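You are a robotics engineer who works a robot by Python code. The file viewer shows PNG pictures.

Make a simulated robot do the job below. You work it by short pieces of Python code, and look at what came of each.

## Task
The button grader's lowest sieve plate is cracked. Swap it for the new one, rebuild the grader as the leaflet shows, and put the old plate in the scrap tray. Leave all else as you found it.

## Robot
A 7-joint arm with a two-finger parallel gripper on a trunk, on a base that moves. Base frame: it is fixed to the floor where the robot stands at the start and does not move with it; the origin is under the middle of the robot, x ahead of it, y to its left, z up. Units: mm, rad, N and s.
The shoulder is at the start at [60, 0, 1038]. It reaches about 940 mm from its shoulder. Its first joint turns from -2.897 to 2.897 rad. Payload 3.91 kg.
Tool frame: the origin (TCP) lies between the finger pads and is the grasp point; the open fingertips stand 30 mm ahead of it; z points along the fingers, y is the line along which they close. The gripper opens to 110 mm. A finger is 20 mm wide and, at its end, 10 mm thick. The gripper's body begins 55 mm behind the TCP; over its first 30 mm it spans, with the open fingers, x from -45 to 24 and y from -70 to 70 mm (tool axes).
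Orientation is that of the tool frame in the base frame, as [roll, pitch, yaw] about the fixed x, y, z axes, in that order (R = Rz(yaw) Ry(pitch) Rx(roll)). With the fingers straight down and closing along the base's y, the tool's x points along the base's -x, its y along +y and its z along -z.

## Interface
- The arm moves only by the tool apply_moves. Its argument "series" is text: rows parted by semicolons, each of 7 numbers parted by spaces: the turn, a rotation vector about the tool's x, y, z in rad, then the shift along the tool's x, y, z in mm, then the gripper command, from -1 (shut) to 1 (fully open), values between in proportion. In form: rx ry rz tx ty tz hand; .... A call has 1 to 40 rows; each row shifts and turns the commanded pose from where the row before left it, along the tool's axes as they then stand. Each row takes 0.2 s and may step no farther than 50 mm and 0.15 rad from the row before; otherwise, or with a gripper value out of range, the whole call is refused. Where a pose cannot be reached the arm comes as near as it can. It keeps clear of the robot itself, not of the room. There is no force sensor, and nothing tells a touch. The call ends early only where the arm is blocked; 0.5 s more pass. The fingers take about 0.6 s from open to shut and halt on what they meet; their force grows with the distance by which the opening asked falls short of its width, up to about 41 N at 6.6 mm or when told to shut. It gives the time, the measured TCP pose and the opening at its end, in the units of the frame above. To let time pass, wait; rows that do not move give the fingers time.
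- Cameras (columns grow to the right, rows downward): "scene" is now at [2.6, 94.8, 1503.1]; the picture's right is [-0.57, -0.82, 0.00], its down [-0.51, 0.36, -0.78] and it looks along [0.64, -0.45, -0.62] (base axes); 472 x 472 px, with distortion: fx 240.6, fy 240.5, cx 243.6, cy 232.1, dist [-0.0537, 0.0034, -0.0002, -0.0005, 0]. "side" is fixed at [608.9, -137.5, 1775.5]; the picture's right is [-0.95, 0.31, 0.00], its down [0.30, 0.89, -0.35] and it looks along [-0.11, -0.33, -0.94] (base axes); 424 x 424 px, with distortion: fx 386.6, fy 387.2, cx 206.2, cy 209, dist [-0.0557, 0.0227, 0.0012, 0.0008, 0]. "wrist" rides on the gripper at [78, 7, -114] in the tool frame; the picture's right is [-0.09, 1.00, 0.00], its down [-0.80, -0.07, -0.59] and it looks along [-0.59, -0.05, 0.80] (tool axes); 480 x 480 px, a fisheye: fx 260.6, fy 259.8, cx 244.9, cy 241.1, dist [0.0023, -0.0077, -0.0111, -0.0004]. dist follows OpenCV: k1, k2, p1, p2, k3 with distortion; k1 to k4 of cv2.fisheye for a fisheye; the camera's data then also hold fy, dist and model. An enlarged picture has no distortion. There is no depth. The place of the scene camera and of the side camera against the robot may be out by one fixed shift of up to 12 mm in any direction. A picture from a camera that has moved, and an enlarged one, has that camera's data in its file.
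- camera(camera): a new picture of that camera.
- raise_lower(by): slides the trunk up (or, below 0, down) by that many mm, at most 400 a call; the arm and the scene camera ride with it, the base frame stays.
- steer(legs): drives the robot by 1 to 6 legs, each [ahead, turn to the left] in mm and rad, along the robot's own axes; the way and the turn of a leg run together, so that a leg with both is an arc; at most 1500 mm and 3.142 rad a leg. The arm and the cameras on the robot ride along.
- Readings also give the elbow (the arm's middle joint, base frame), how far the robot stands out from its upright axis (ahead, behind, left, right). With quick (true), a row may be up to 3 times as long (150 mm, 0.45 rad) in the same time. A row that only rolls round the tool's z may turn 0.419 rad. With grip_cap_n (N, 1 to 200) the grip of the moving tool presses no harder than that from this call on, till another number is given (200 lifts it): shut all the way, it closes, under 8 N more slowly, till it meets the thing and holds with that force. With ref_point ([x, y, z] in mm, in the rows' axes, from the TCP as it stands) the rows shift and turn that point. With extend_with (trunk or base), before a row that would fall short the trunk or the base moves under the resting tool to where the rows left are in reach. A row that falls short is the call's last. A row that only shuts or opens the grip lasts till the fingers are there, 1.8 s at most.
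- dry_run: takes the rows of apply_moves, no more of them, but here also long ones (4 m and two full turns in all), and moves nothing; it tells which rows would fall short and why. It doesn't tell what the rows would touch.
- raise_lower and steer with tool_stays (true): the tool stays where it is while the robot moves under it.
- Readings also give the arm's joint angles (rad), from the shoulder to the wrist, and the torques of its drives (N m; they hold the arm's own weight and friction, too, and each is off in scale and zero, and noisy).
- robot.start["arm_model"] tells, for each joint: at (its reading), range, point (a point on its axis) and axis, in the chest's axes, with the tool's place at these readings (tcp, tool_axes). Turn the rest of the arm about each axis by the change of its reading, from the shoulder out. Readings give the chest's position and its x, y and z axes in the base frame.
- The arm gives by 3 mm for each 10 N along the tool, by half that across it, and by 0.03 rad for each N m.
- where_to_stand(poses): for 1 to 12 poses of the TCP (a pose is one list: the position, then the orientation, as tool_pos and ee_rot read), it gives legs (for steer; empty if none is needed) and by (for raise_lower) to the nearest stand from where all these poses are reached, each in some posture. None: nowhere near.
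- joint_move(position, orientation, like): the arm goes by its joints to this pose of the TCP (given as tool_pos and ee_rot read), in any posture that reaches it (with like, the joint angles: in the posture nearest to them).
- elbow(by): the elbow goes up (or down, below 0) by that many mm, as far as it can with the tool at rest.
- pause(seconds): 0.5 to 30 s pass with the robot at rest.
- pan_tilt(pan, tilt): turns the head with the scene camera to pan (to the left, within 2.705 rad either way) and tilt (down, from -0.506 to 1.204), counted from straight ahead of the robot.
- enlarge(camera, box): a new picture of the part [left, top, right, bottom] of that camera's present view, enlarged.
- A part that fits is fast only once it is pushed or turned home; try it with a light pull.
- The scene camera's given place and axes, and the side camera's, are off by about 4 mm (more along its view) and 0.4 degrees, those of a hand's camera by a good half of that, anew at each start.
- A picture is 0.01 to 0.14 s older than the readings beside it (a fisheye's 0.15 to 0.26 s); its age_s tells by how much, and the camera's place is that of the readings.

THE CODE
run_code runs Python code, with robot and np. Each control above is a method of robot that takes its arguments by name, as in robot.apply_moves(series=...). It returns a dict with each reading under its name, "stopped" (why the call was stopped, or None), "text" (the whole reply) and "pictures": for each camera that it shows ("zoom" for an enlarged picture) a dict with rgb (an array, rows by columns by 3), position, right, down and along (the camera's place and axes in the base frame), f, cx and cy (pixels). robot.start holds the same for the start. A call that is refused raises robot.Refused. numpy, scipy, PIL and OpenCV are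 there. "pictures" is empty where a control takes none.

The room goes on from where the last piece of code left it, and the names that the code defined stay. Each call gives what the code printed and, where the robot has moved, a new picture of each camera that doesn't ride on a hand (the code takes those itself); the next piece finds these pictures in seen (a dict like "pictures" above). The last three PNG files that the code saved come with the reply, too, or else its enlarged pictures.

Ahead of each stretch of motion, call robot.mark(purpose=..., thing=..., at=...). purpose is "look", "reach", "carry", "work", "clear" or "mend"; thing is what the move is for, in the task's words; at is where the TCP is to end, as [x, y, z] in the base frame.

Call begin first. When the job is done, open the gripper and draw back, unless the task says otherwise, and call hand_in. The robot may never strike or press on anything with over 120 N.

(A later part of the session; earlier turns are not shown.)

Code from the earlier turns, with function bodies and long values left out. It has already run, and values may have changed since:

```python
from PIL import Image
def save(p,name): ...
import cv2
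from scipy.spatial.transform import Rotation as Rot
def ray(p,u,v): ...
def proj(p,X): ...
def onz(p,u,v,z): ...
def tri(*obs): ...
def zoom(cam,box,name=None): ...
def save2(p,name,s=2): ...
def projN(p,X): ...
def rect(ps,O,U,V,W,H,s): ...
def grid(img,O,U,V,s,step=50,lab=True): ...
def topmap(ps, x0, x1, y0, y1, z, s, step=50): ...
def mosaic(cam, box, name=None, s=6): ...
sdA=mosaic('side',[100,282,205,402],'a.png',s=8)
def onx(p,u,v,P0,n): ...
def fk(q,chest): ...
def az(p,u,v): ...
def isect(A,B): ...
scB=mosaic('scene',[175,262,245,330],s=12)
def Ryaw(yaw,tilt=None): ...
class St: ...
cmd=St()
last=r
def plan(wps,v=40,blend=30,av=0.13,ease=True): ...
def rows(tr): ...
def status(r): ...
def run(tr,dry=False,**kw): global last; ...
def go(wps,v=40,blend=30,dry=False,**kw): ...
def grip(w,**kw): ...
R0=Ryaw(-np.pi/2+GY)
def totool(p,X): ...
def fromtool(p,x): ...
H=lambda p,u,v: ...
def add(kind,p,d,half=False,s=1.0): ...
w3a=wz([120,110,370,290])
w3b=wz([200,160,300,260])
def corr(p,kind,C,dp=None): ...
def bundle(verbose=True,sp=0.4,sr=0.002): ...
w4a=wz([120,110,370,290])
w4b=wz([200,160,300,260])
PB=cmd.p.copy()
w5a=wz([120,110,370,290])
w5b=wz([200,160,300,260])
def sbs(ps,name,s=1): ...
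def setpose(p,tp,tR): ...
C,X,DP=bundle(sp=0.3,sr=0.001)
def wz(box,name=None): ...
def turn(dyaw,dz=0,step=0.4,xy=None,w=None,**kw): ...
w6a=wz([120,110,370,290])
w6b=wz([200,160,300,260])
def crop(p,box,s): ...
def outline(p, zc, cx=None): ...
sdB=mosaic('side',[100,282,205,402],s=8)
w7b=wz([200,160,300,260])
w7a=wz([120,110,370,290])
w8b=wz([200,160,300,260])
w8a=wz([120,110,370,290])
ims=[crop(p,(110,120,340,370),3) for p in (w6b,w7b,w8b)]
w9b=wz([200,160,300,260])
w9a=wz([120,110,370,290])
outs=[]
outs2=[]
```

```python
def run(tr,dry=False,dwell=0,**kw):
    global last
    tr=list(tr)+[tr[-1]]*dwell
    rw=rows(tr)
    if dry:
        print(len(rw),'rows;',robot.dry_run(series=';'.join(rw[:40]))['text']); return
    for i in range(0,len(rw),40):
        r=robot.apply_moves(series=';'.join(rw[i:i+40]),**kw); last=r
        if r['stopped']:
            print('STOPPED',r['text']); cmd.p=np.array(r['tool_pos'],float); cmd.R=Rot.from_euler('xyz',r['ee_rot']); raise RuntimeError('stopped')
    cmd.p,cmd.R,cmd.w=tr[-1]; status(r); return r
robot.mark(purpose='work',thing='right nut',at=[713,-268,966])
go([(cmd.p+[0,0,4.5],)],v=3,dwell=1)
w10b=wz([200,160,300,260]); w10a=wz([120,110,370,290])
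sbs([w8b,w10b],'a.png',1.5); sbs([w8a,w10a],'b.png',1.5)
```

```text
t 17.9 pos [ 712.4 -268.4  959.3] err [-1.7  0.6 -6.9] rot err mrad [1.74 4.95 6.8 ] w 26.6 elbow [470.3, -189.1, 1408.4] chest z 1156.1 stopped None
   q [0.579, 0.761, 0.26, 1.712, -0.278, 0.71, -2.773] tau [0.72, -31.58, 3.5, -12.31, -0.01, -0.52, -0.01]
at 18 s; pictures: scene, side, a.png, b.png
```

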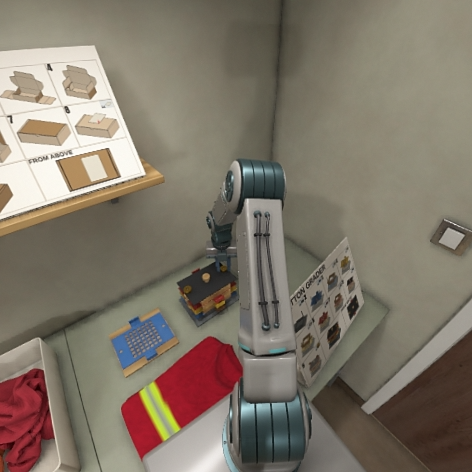

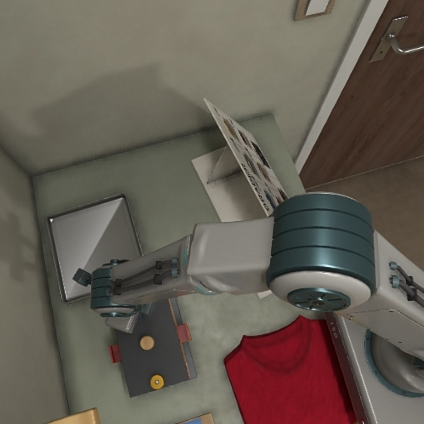

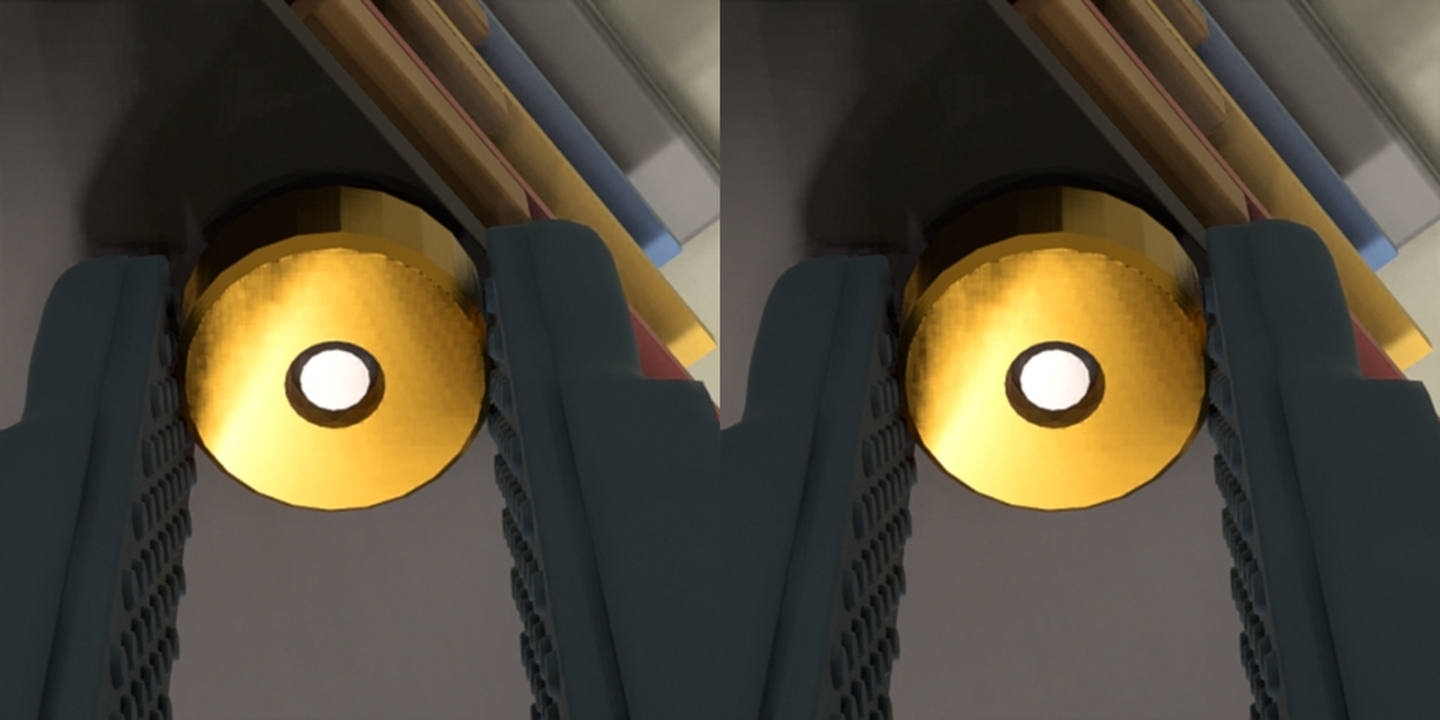

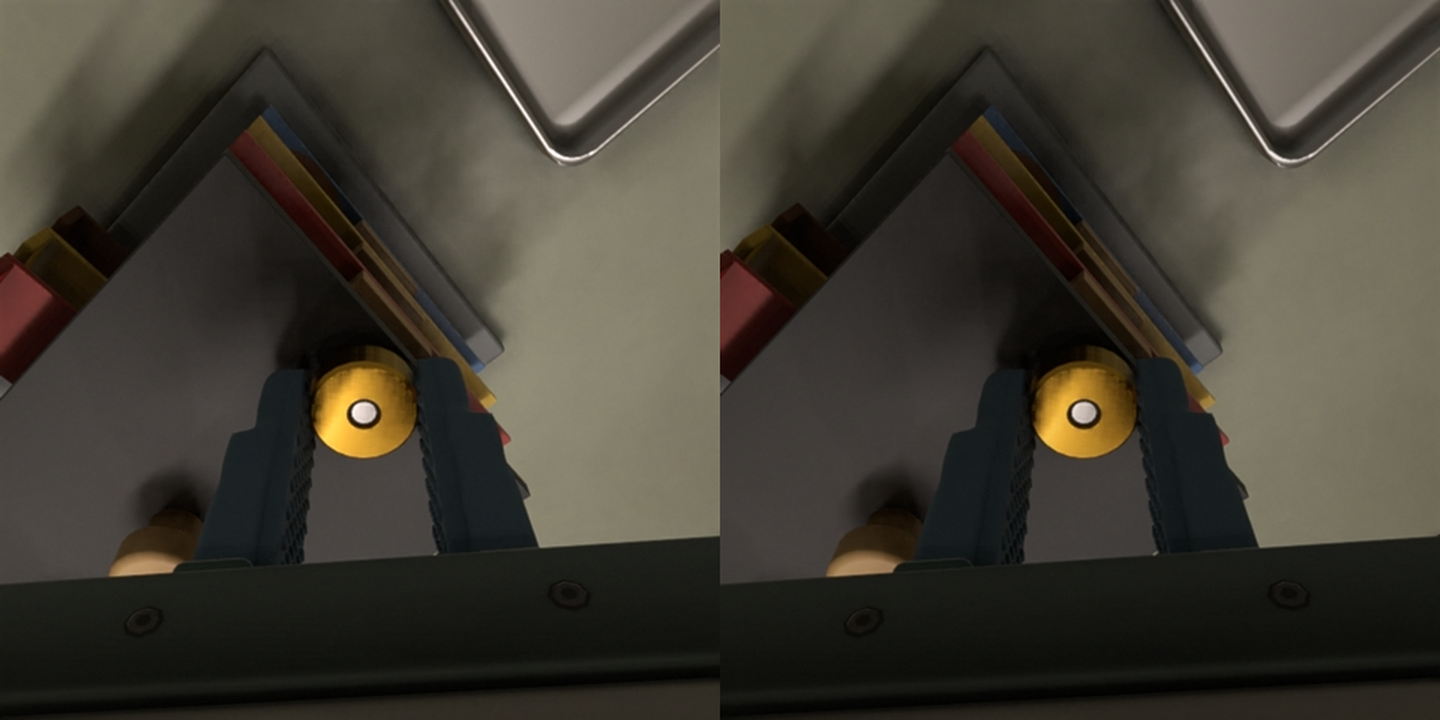

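```python
go([(cmd.p+[0,0,3.5],)],v=3,dwell=1)
w11b=wz([200,160,300,260]); w11a=wz([120,110,370,290])
sbs([w10b,w11b],'a.png',1.5); sbs([w10a,w11a],'b.png',1.5)
```

```text
t 18.6 pos [ 713.1 -266.   959.9] err [-1.   3.  -9.8] rot err mrad [ 1.53  6.36 10.8 ] w 26.6 elbow [470.4, -186.4, 1405.9] chest z 1156.2 stopped None
   q [0.579, 0.757, 0.264, 1.71, -0.278, 0.716, -2.775] tau [1.68, -33.56, 2.92, -13.13, -0.25, -0.67, 0.08]
at 19 s; pictures: scene, side, a.png, b.png
```

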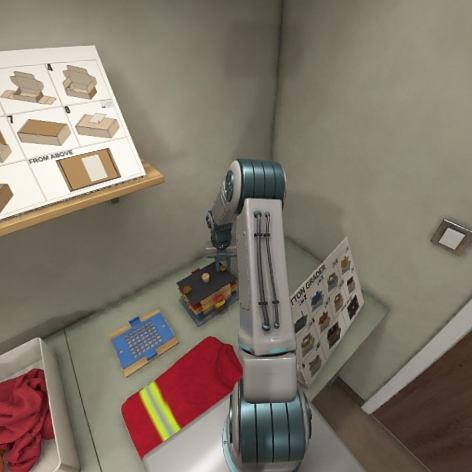

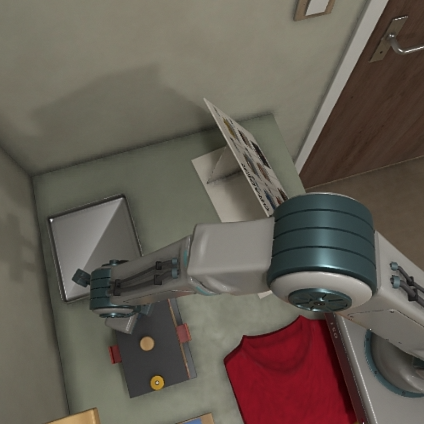

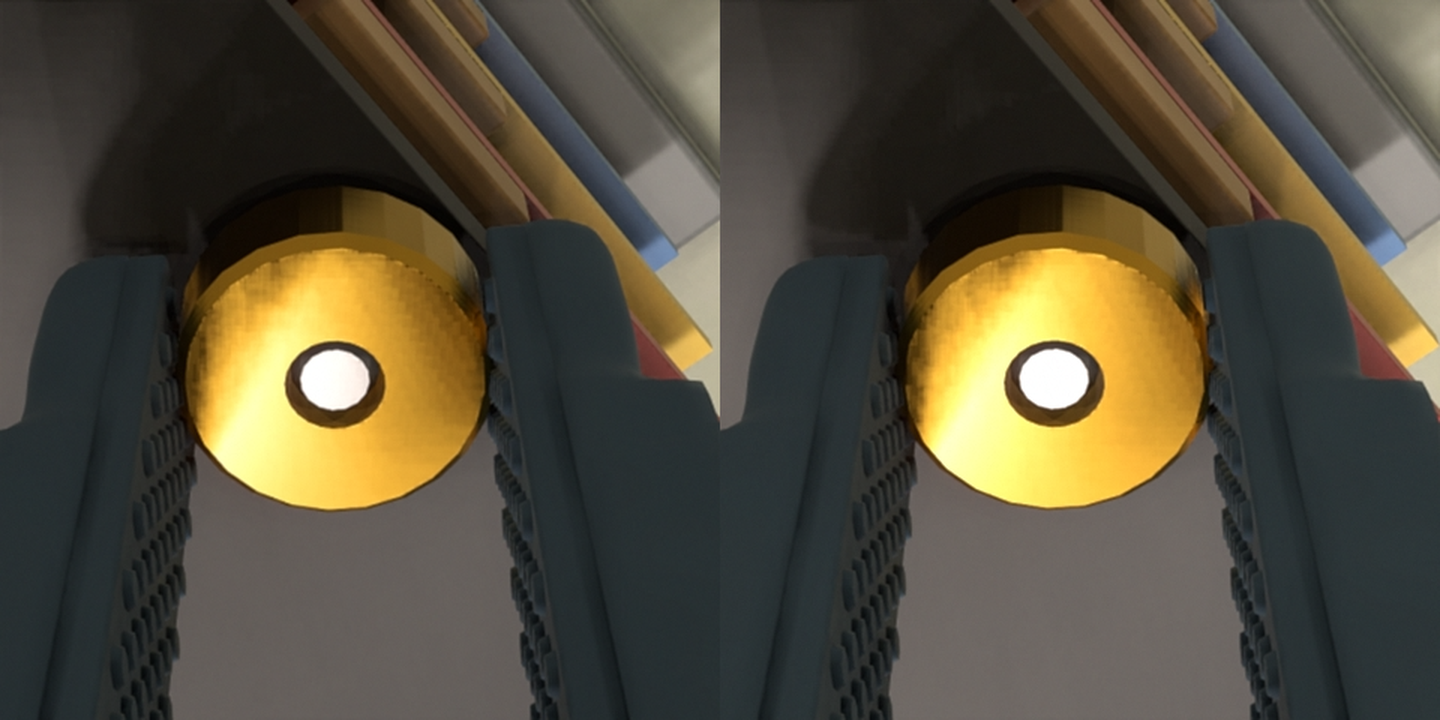

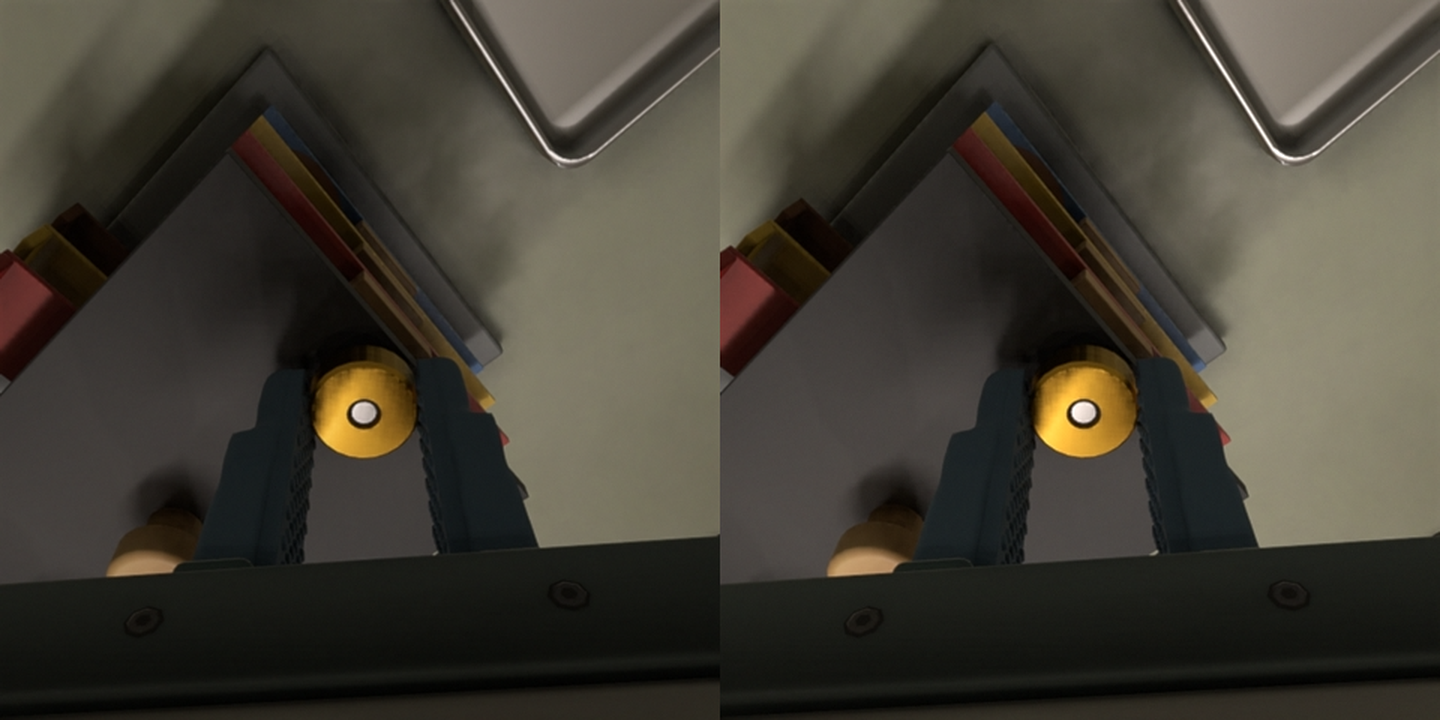

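```python
sdC=mosaic('side',[100,282,205,402],s=8)
A_=sdA['rgb'].astype(float);B_=sdC['rgb'].astype(float)[:A_.shape[0],:A_.shape[1]]
Image.fromarray(np.dstack([A_.mean(2),B_.mean(2),B_.mean(2)]).clip(0,255).astype(np.uint8)).save('a.png')
scC=mosaic('scene',[175,255,245,330],s=12); save(scC,'b.png'); save(scB,'c.png')
```

```text
at 19 s; pictures: a.png, b.png, c.png
```

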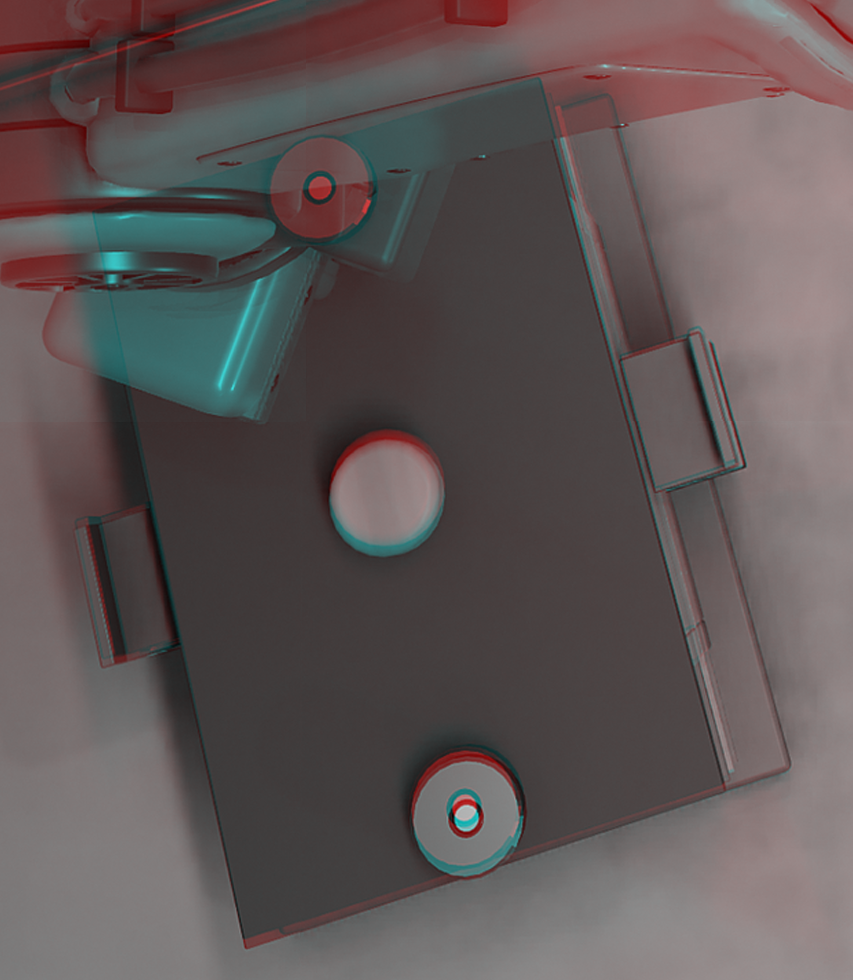

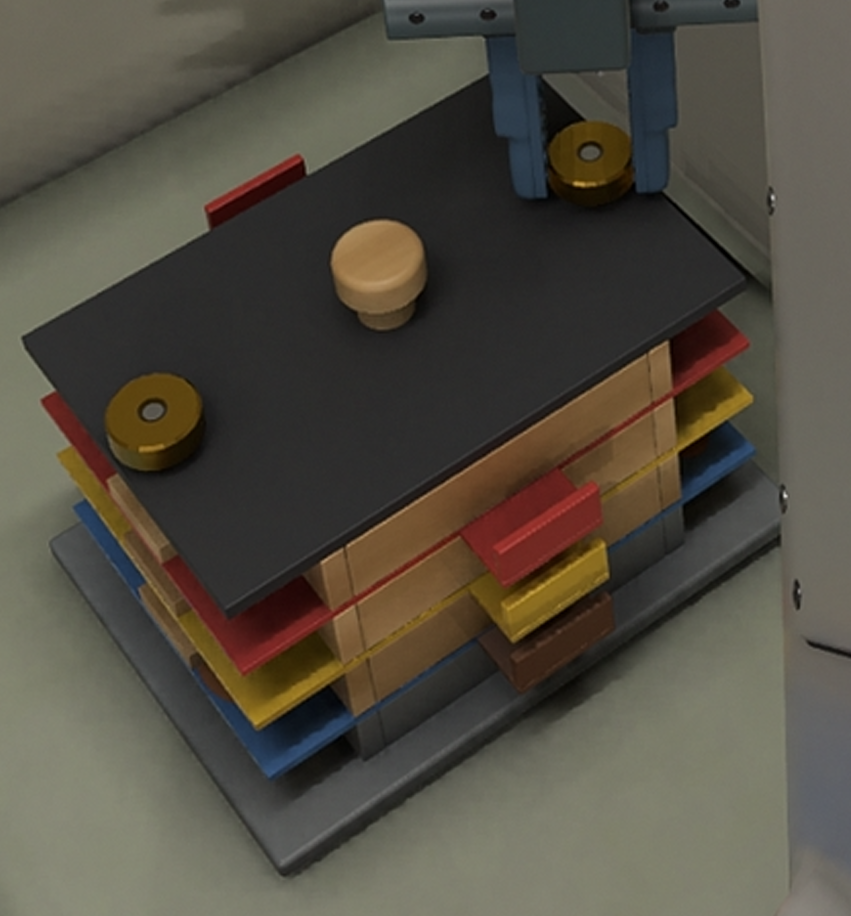

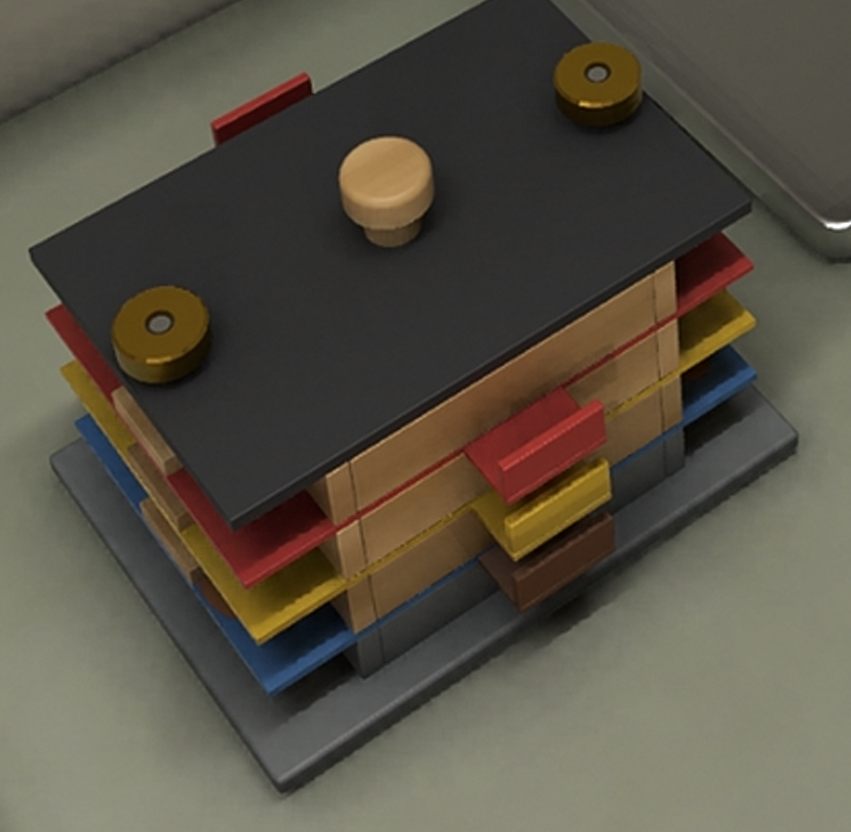

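```python
robot.mark(purpose='work',thing='right nut',at=[713,-268,957])
go([([714.0,-269.4,957.0],)],v=4,dwell=1)
w12b=wz([200,160,300,260]); w12a=wz([120,110,370,290])
turn(0.06,step=0.015,dwell=1)
w13b=wz([200,160,300,260]); w13a=wz([120,110,370,290])
ims=[crop(p,(110,120,340,370),3) for p in (w11b,w12b,w13b)]
Image.fromarray(np.hstack([(255*(i/255.)**0.8).astype(np.uint8) for i in ims])).save('c.png')
sbs([w12a,w13a],'b.png',1.5)
save(dict(rgb=np.array(Image.open('c.png').resize((1656,600)))),'a.png')
```

```text
t 19.7 pos [ 713.6 -269.2  958.2] err [-0.4  0.2  1.2] rot err mrad [-1.68 -1.24  7.8 ] w 26.6 elbow [471.8, -189.6, 1404.0] chest z 1158.5 stopped None
   q [0.581, 0.768, 0.262, 1.707, -0.281, 0.705, -2.773] tau [-0.41, -22.42, 2.66, -6.62, 0.27, -0.22, 0.2]
t 20.8 pos [ 713.4 -269.   958.1] err [-0.6  0.4  1.1] rot err mrad [-5.21 -1.32 -3.21] w 26.4 elbow [466.3, -196.1, 1403.5] chest z 1158.1 stopped None
   q [0.614, 0.771, 0.309, 1.71, -0.335, 0.709, -2.78] tau [-1.14, -20.63, 2.68, -6.34, -0.09, -0.11, -0.07]
at 21 s; pictures: scene, side, b.png, a.png
```

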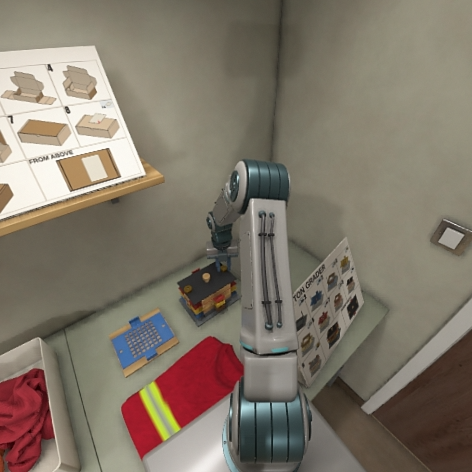

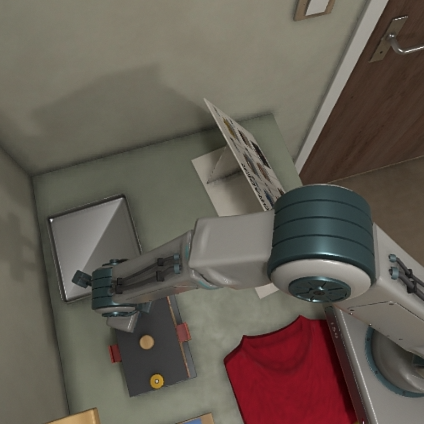

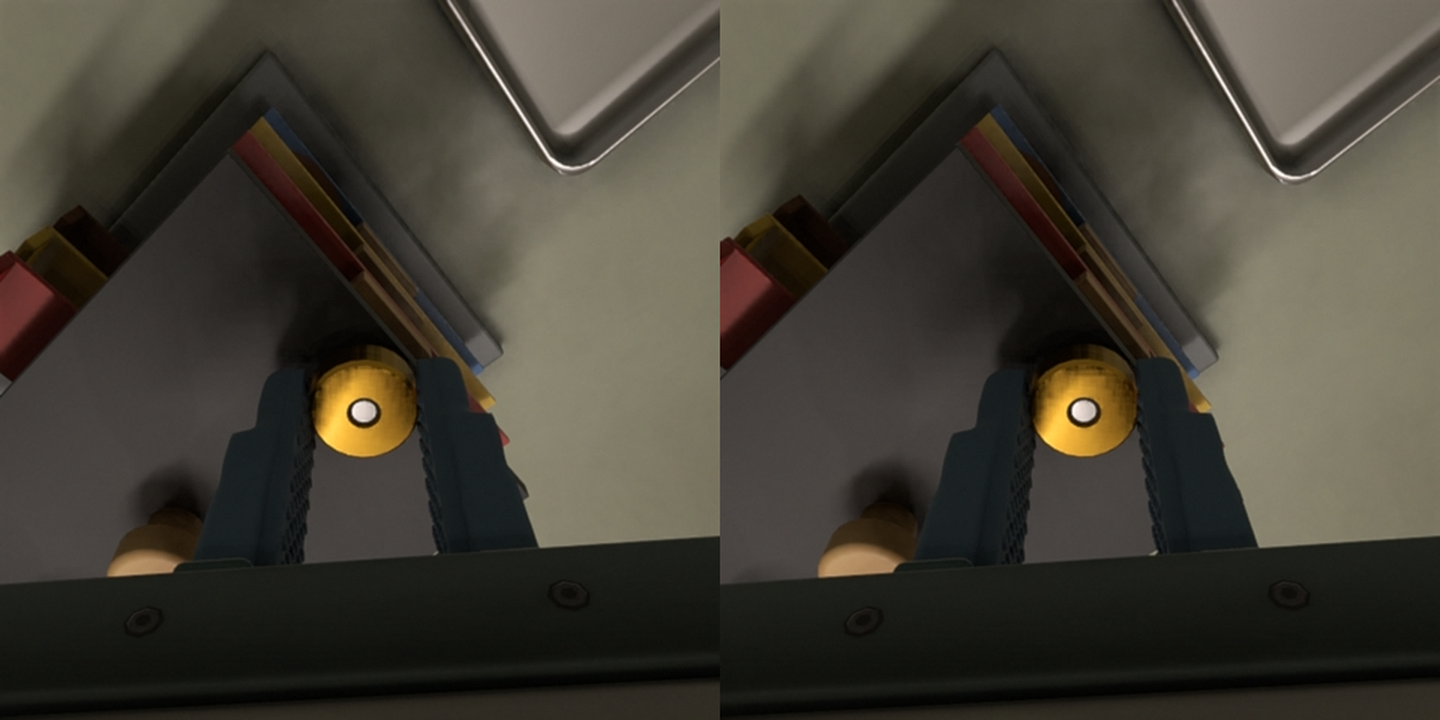

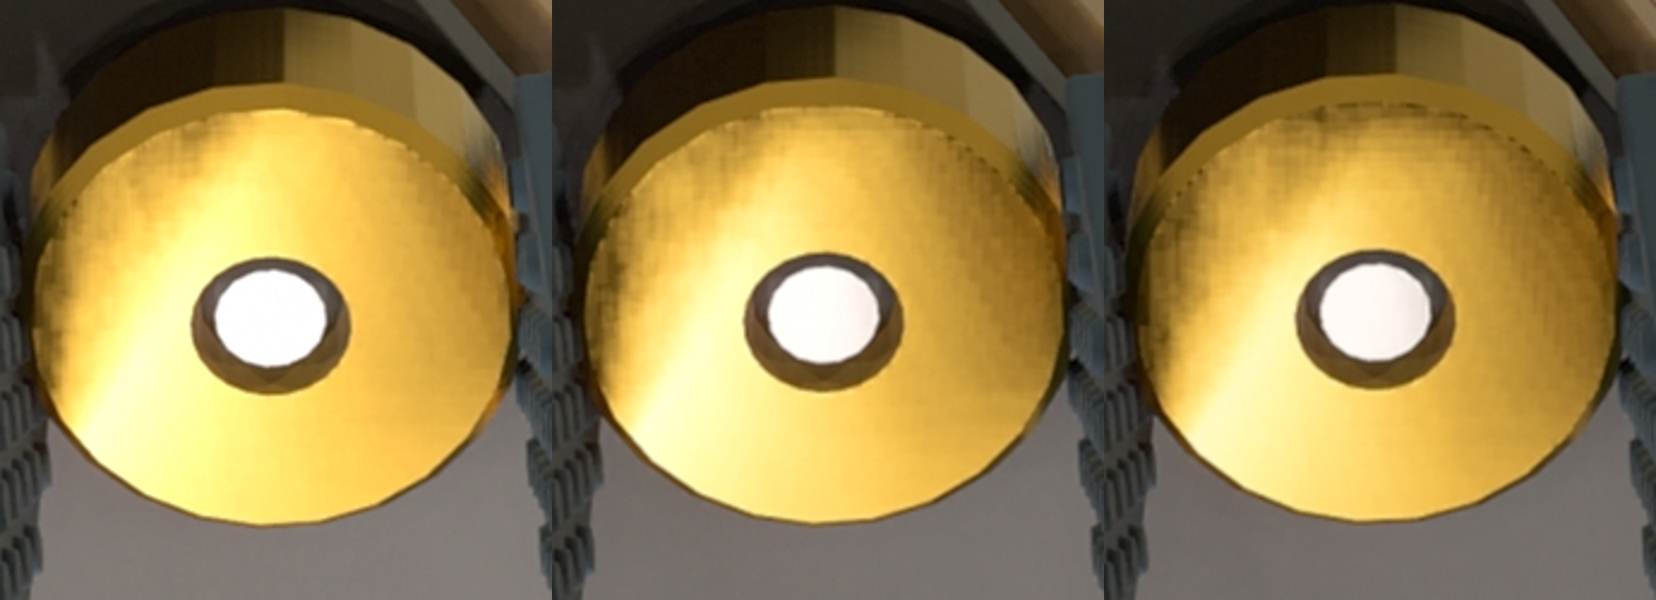

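```python
tr=[(cmd.p.copy(),Rot.from_rotvec([0,0,0.03*k])*cmd.R,0) for k in range(1,7)]
run(tr,dry=True)
run(tr,dwell=1)
w14b=wz([200,160,300,260]); w14a=wz([120,110,370,290])
ims=[crop(p,(110,120,340,370),3) for p in (w12b,w13b,w14b)]
sbs([w13a,w14a],'b.png',1.5)
save(dict(rgb=np.array(Image.fromarray(np.hstack([(255*(i/255.)**0.8).astype(np.uint8) for i in ims])).resize((1656,600)))),'a.png')
```

```text
6 rows; every row is in reach
t 22.5 pos [ 712.  -268.8  957.9] err [-2.   0.6  0.9] rot err mrad [-1.74 -2.52 -2.2 ] w 25.3 elbow [450.9, -227.0, 1395.1] chest z 1158.6 stopped None
   q [0.74, 0.81, 0.489, 1.712, -0.525, 0.749, -2.817] tau [-1.31, -18.89, 4.51, -5.21, 0.17, -0.3, -0.01]
at 22 s; pictures: scene, side, b.png, a.png
```

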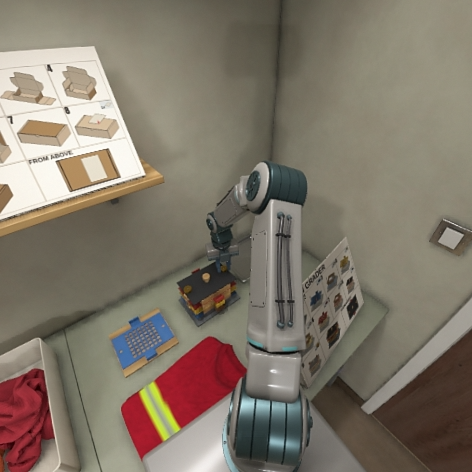

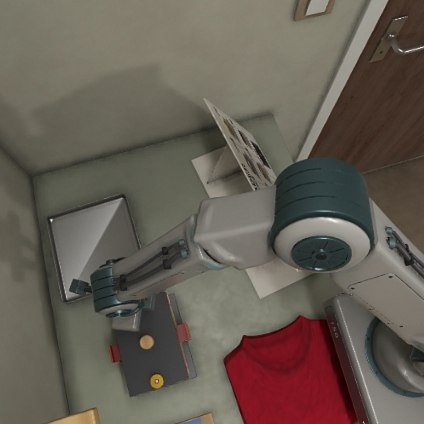

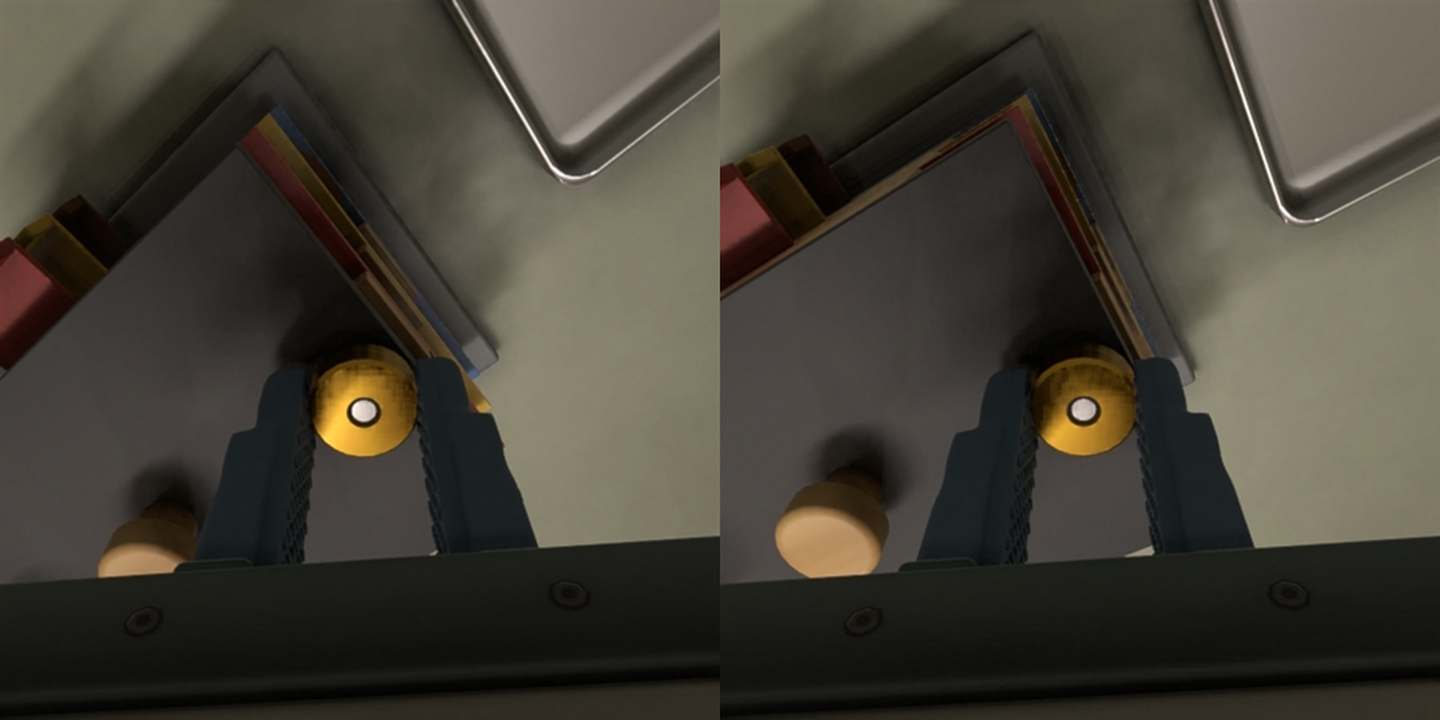

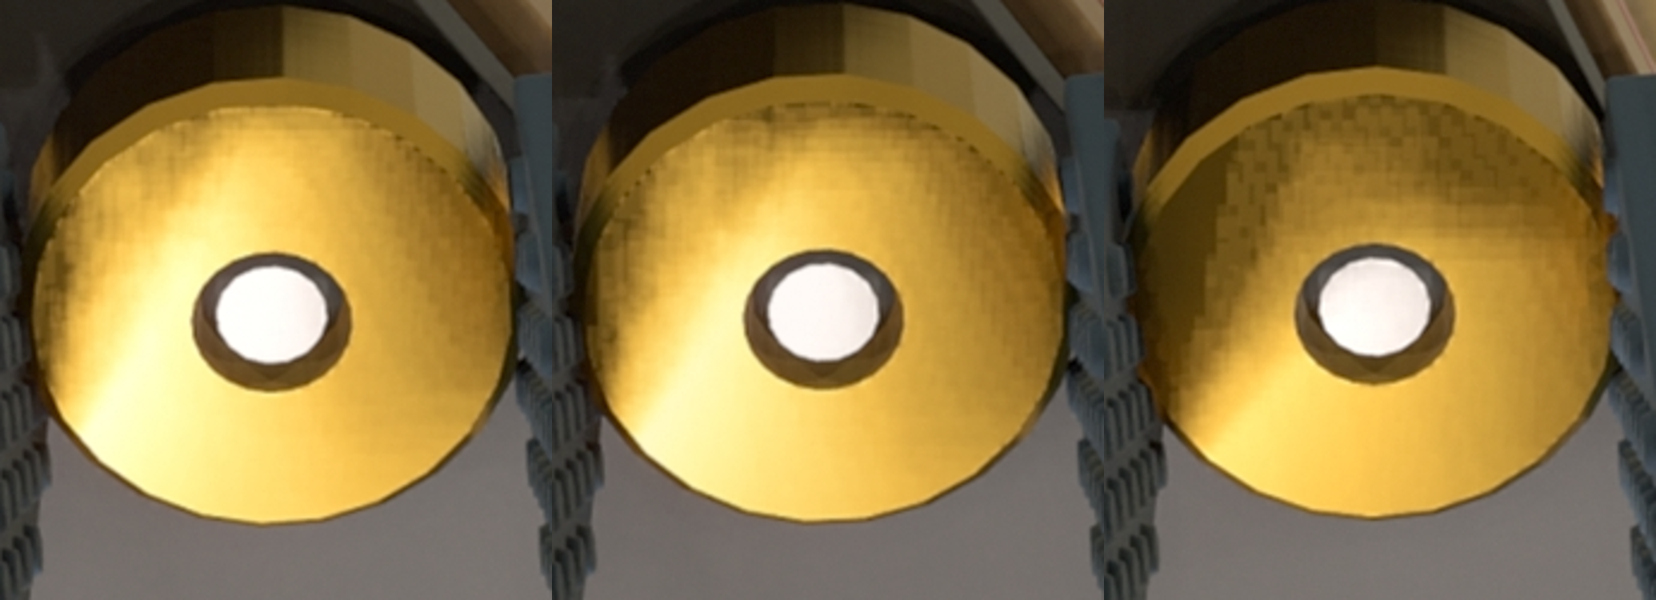

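```python
tr=[(cmd.p.copy(),Rot.from_rotvec([0,0,0.03*k])*cmd.R,0) for k in range(1,6)]
run(tr,dry=True)
run(tr,dwell=1)
w15b=wz([200,160,300,260]); w15a=wz([120,110,370,290])
def nutcmp(ps,name='a.png'):
    ims=[crop(p,(110,100,340,370),3) for p in ps]
    im=Image.fromarray(np.hstack([(255*(i/255.)**0.8).astype(np.uint8) for i in ims])); save(dict(rgb=np.array(im.resize((int(im.width*0.8),int(im.height*0.8))))),name)
sbs([w14a,w15a],'b.png',1.5); nutcmp([w13b,w14b,w15b])
```

```text
5 rows; every row is in reach
t 24.0 pos [ 712.3 -269.   957.8] err [-1.7  0.4  0.8] rot err mrad [ -0.49   4.28 -13.2 ] w 25.2 elbow [439.6, -245.2, 1385.6] chest z 1158.7 stopped None
   q [0.827, 0.853, 0.621, 1.705, -0.66, 0.805, -2.864] tau [-1.99, -19.94, 6.61, -4.54, 0.12, -0.32, -0.4]
at 24 s; pictures: scene, side, b.png, a.png
```

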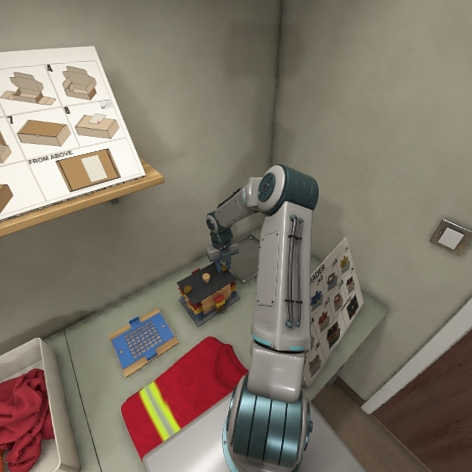

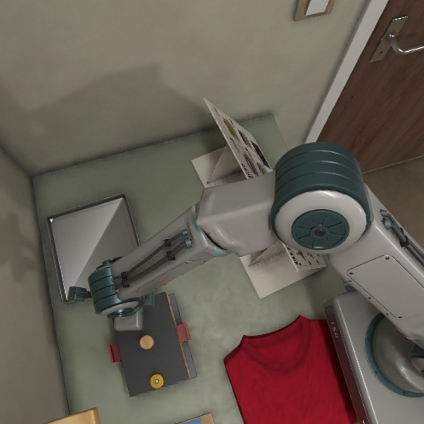

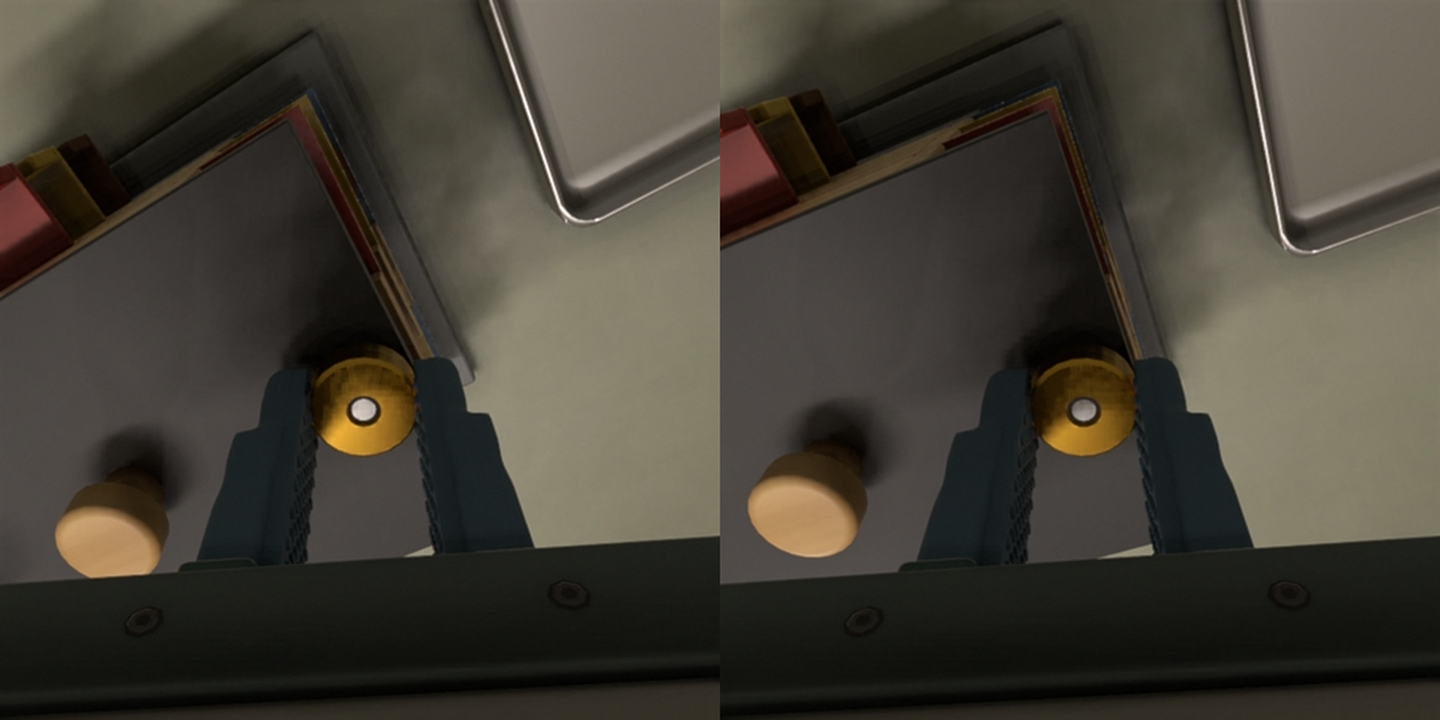

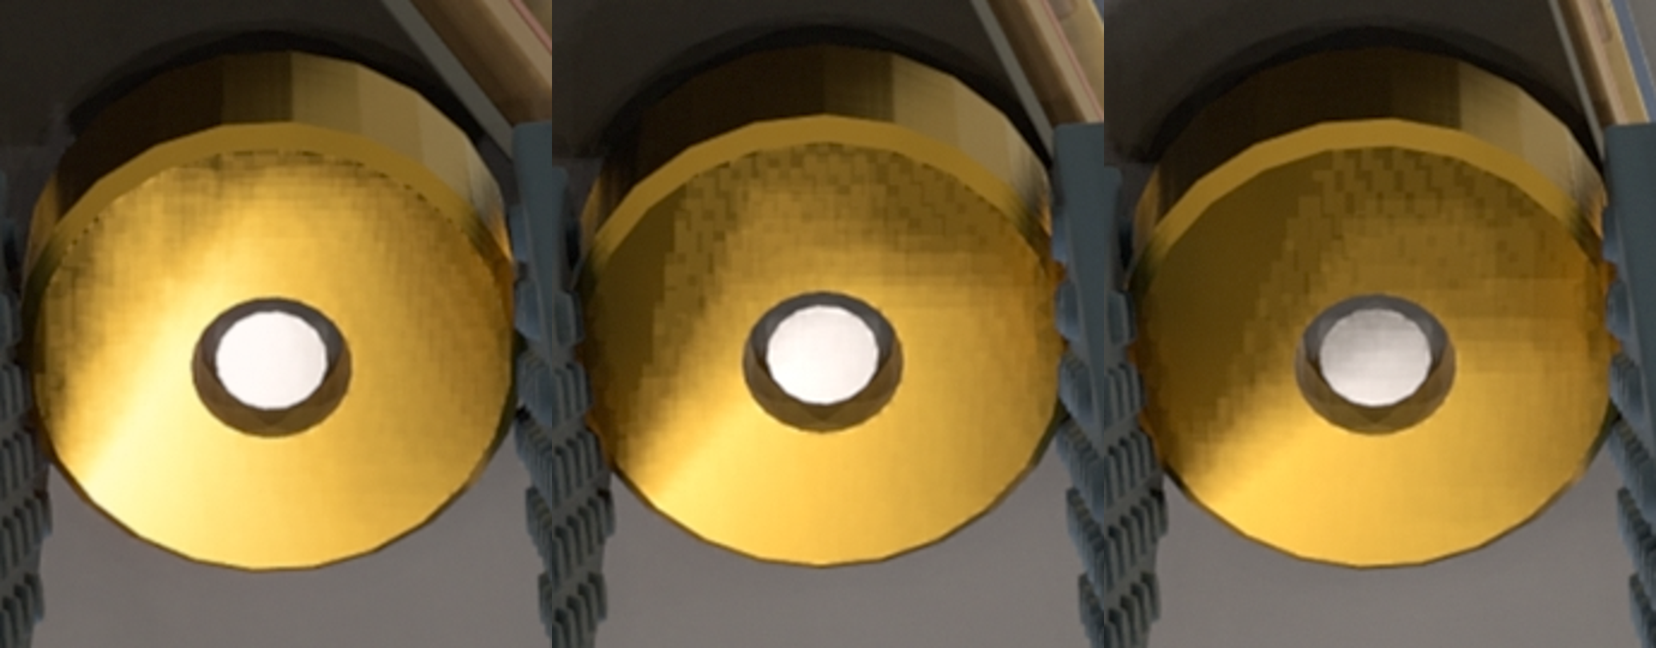

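```python
tr=[(cmd.p.copy(),Rot.from_rotvec([0,0,0.025*k])*cmd.R,0) for k in range(1,5)]
run(tr,dry=True)
run(tr,dwell=1)
w16b=wz([200,160,300,260]); w16a=wz([120,110,370,290])
sbs([w15a,w16a],'b.png',1.5); nutcmp([w14b,w15b,w16b])
```

```text
4 rows; every row is in reach
t 25.2 pos [ 712.2 -269.2  957.9] err [-1.8  0.2  0.9] rot err mrad [  0.91   1.88 -12.2 ] w 25.3 elbow [436.2, -259.7, 1378.3] chest z 1158.5 stopped None
   q [0.878, 0.881, 0.698, 1.707, -0.733, 0.834, -2.913] tau [-2.0, -20.31, 6.62, -4.04, 0.32, -0.16, -0.33]
at 25 s; pictures: scene, side, b.png, a.png
```

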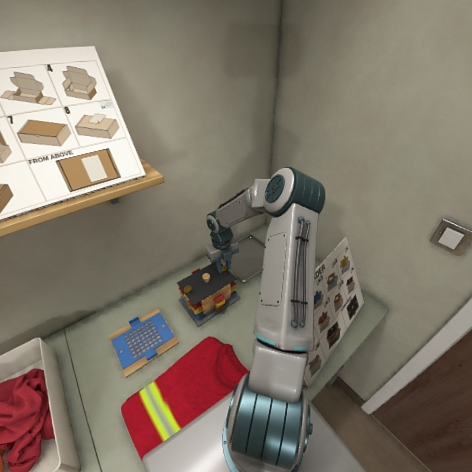

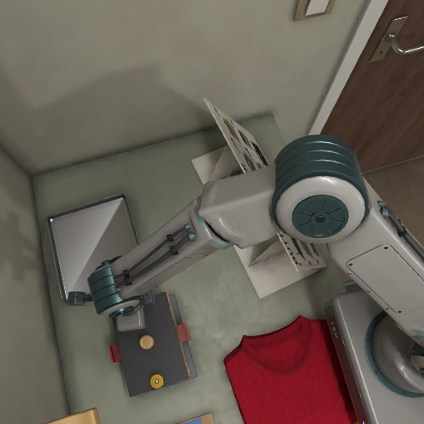

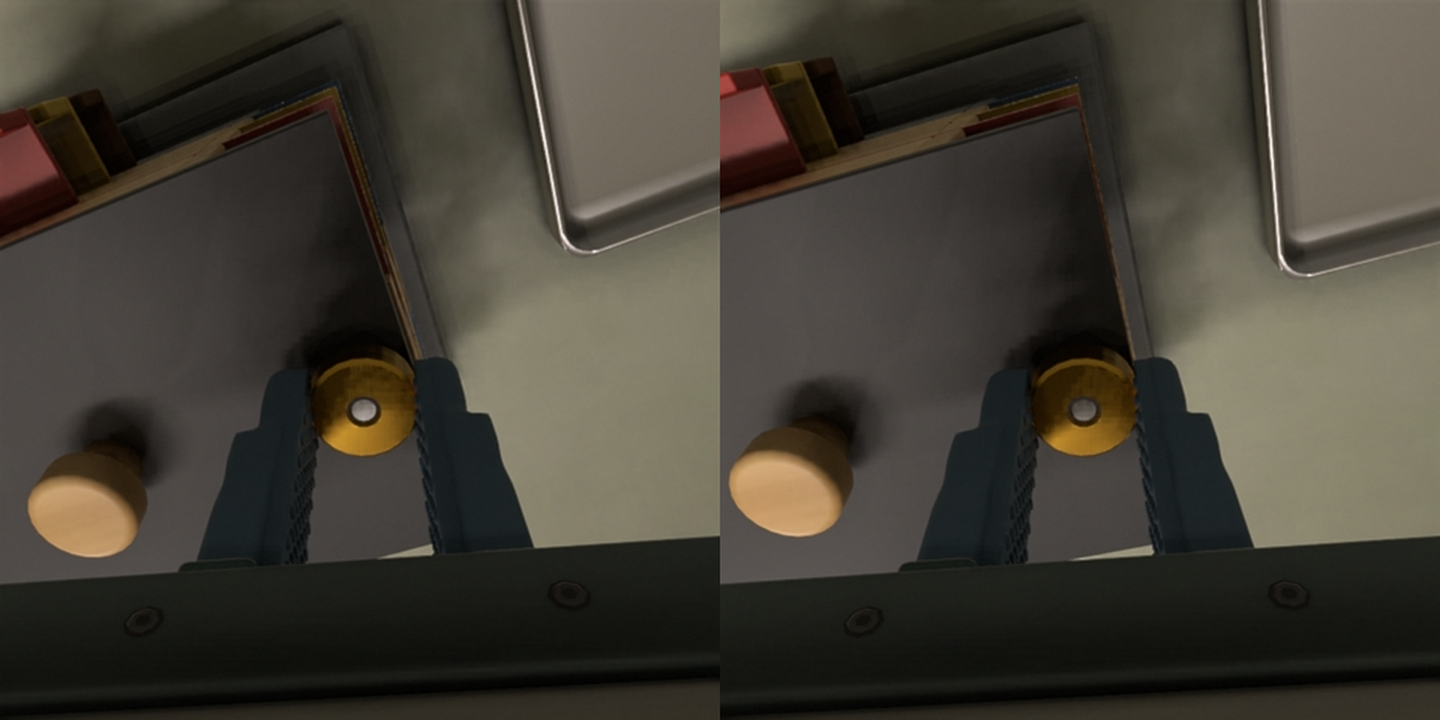

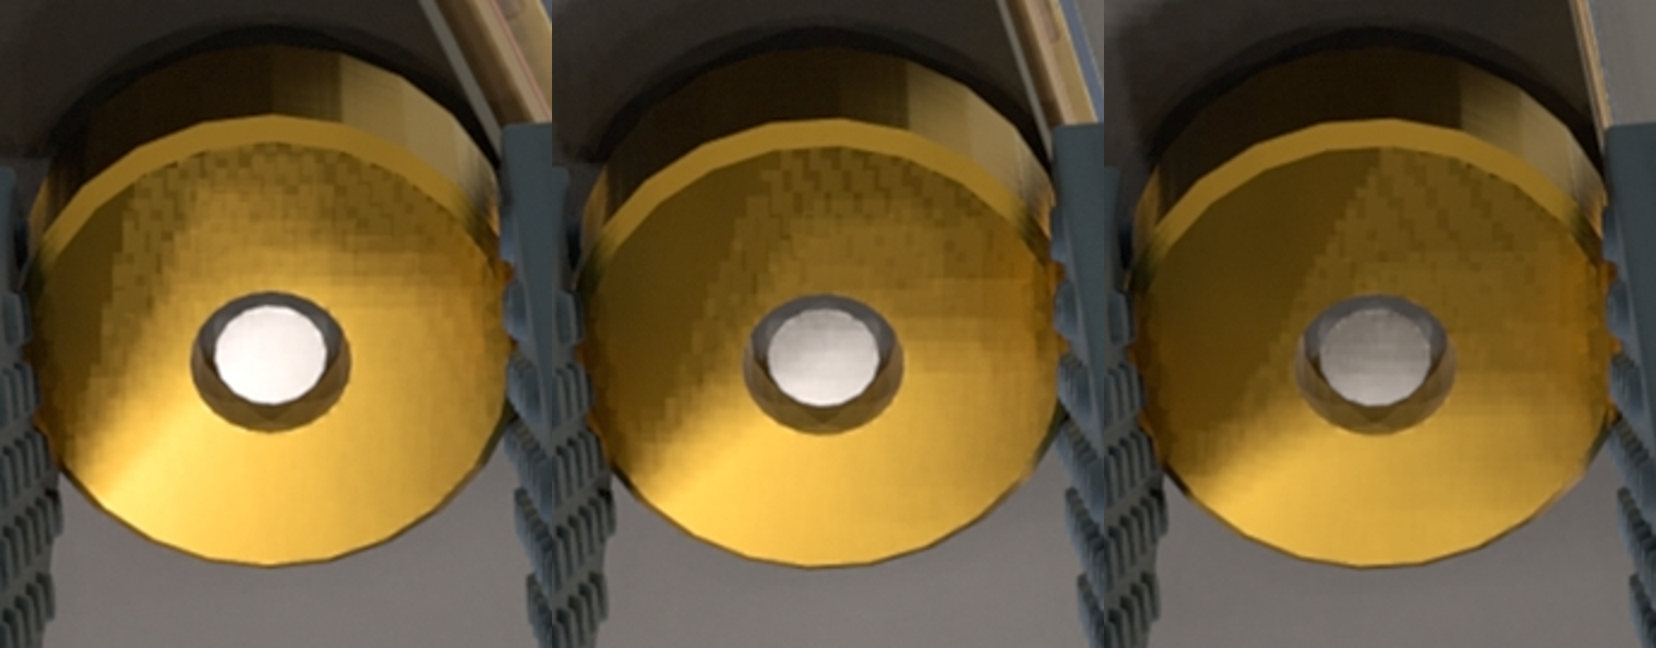

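```python
def yaw(): return cmd.R.as_euler('xyz')[2]
def roll_tr(p,R,dyaw,w,step=0.41):
    # eased pure roll
    n=int(np.ceil(abs(dyaw)/step+1)); wts=np.ones(n); wts[0]=wts[-1]=0.5
    cs=np.cumsum(wts)/wts.sum()
    return [(p.copy(),Rot.from_rotvec([0,0,dyaw*c_])*R,w) for c_ in cs]
robot.mark(purpose='work',thing='right nut',at=[713,-269,955])
PHI=1.44  # turn of the hand from R0 so far
p=cmd.p.copy(); R=cmd.R
tr=[(p,R,38)]
p=np.array([714.0,-269.4,954.6]); R=Rot.from_rotvec([0,0,-0.12])*R; tr.append((p,R,38))
tr+=roll_tr(p,R,-7*np.pi/4+0.12-0.05,38)
run(tr,dry=True)
run(tr,dwell=1); PHI+=-7*np.pi/4-0.05
w17b=wz([200,160,300,260]); w17a=wz([120,110,370,290])
sbs([w17a,w17b],'a.png',1.5)
```

```text
17 rows; every row is in reach
t 29.5 pos [ 712.6 -267.   953.9] err [-1.4  2.4 -0.7] rot err mrad [ 5.19 -1.4  -2.59] w 38.4 elbow [544.1, -54.8, 1384.1] chest z 1158.5 stopped None
   q [-0.035, 0.855, -0.611, 1.707, 0.656, 0.796, 1.576] tau [-0.33, -20.49, -3.52, -6.24, 0.04, -0.08, 0.03]
at 30 s; pictures: scene, side, a.png
```

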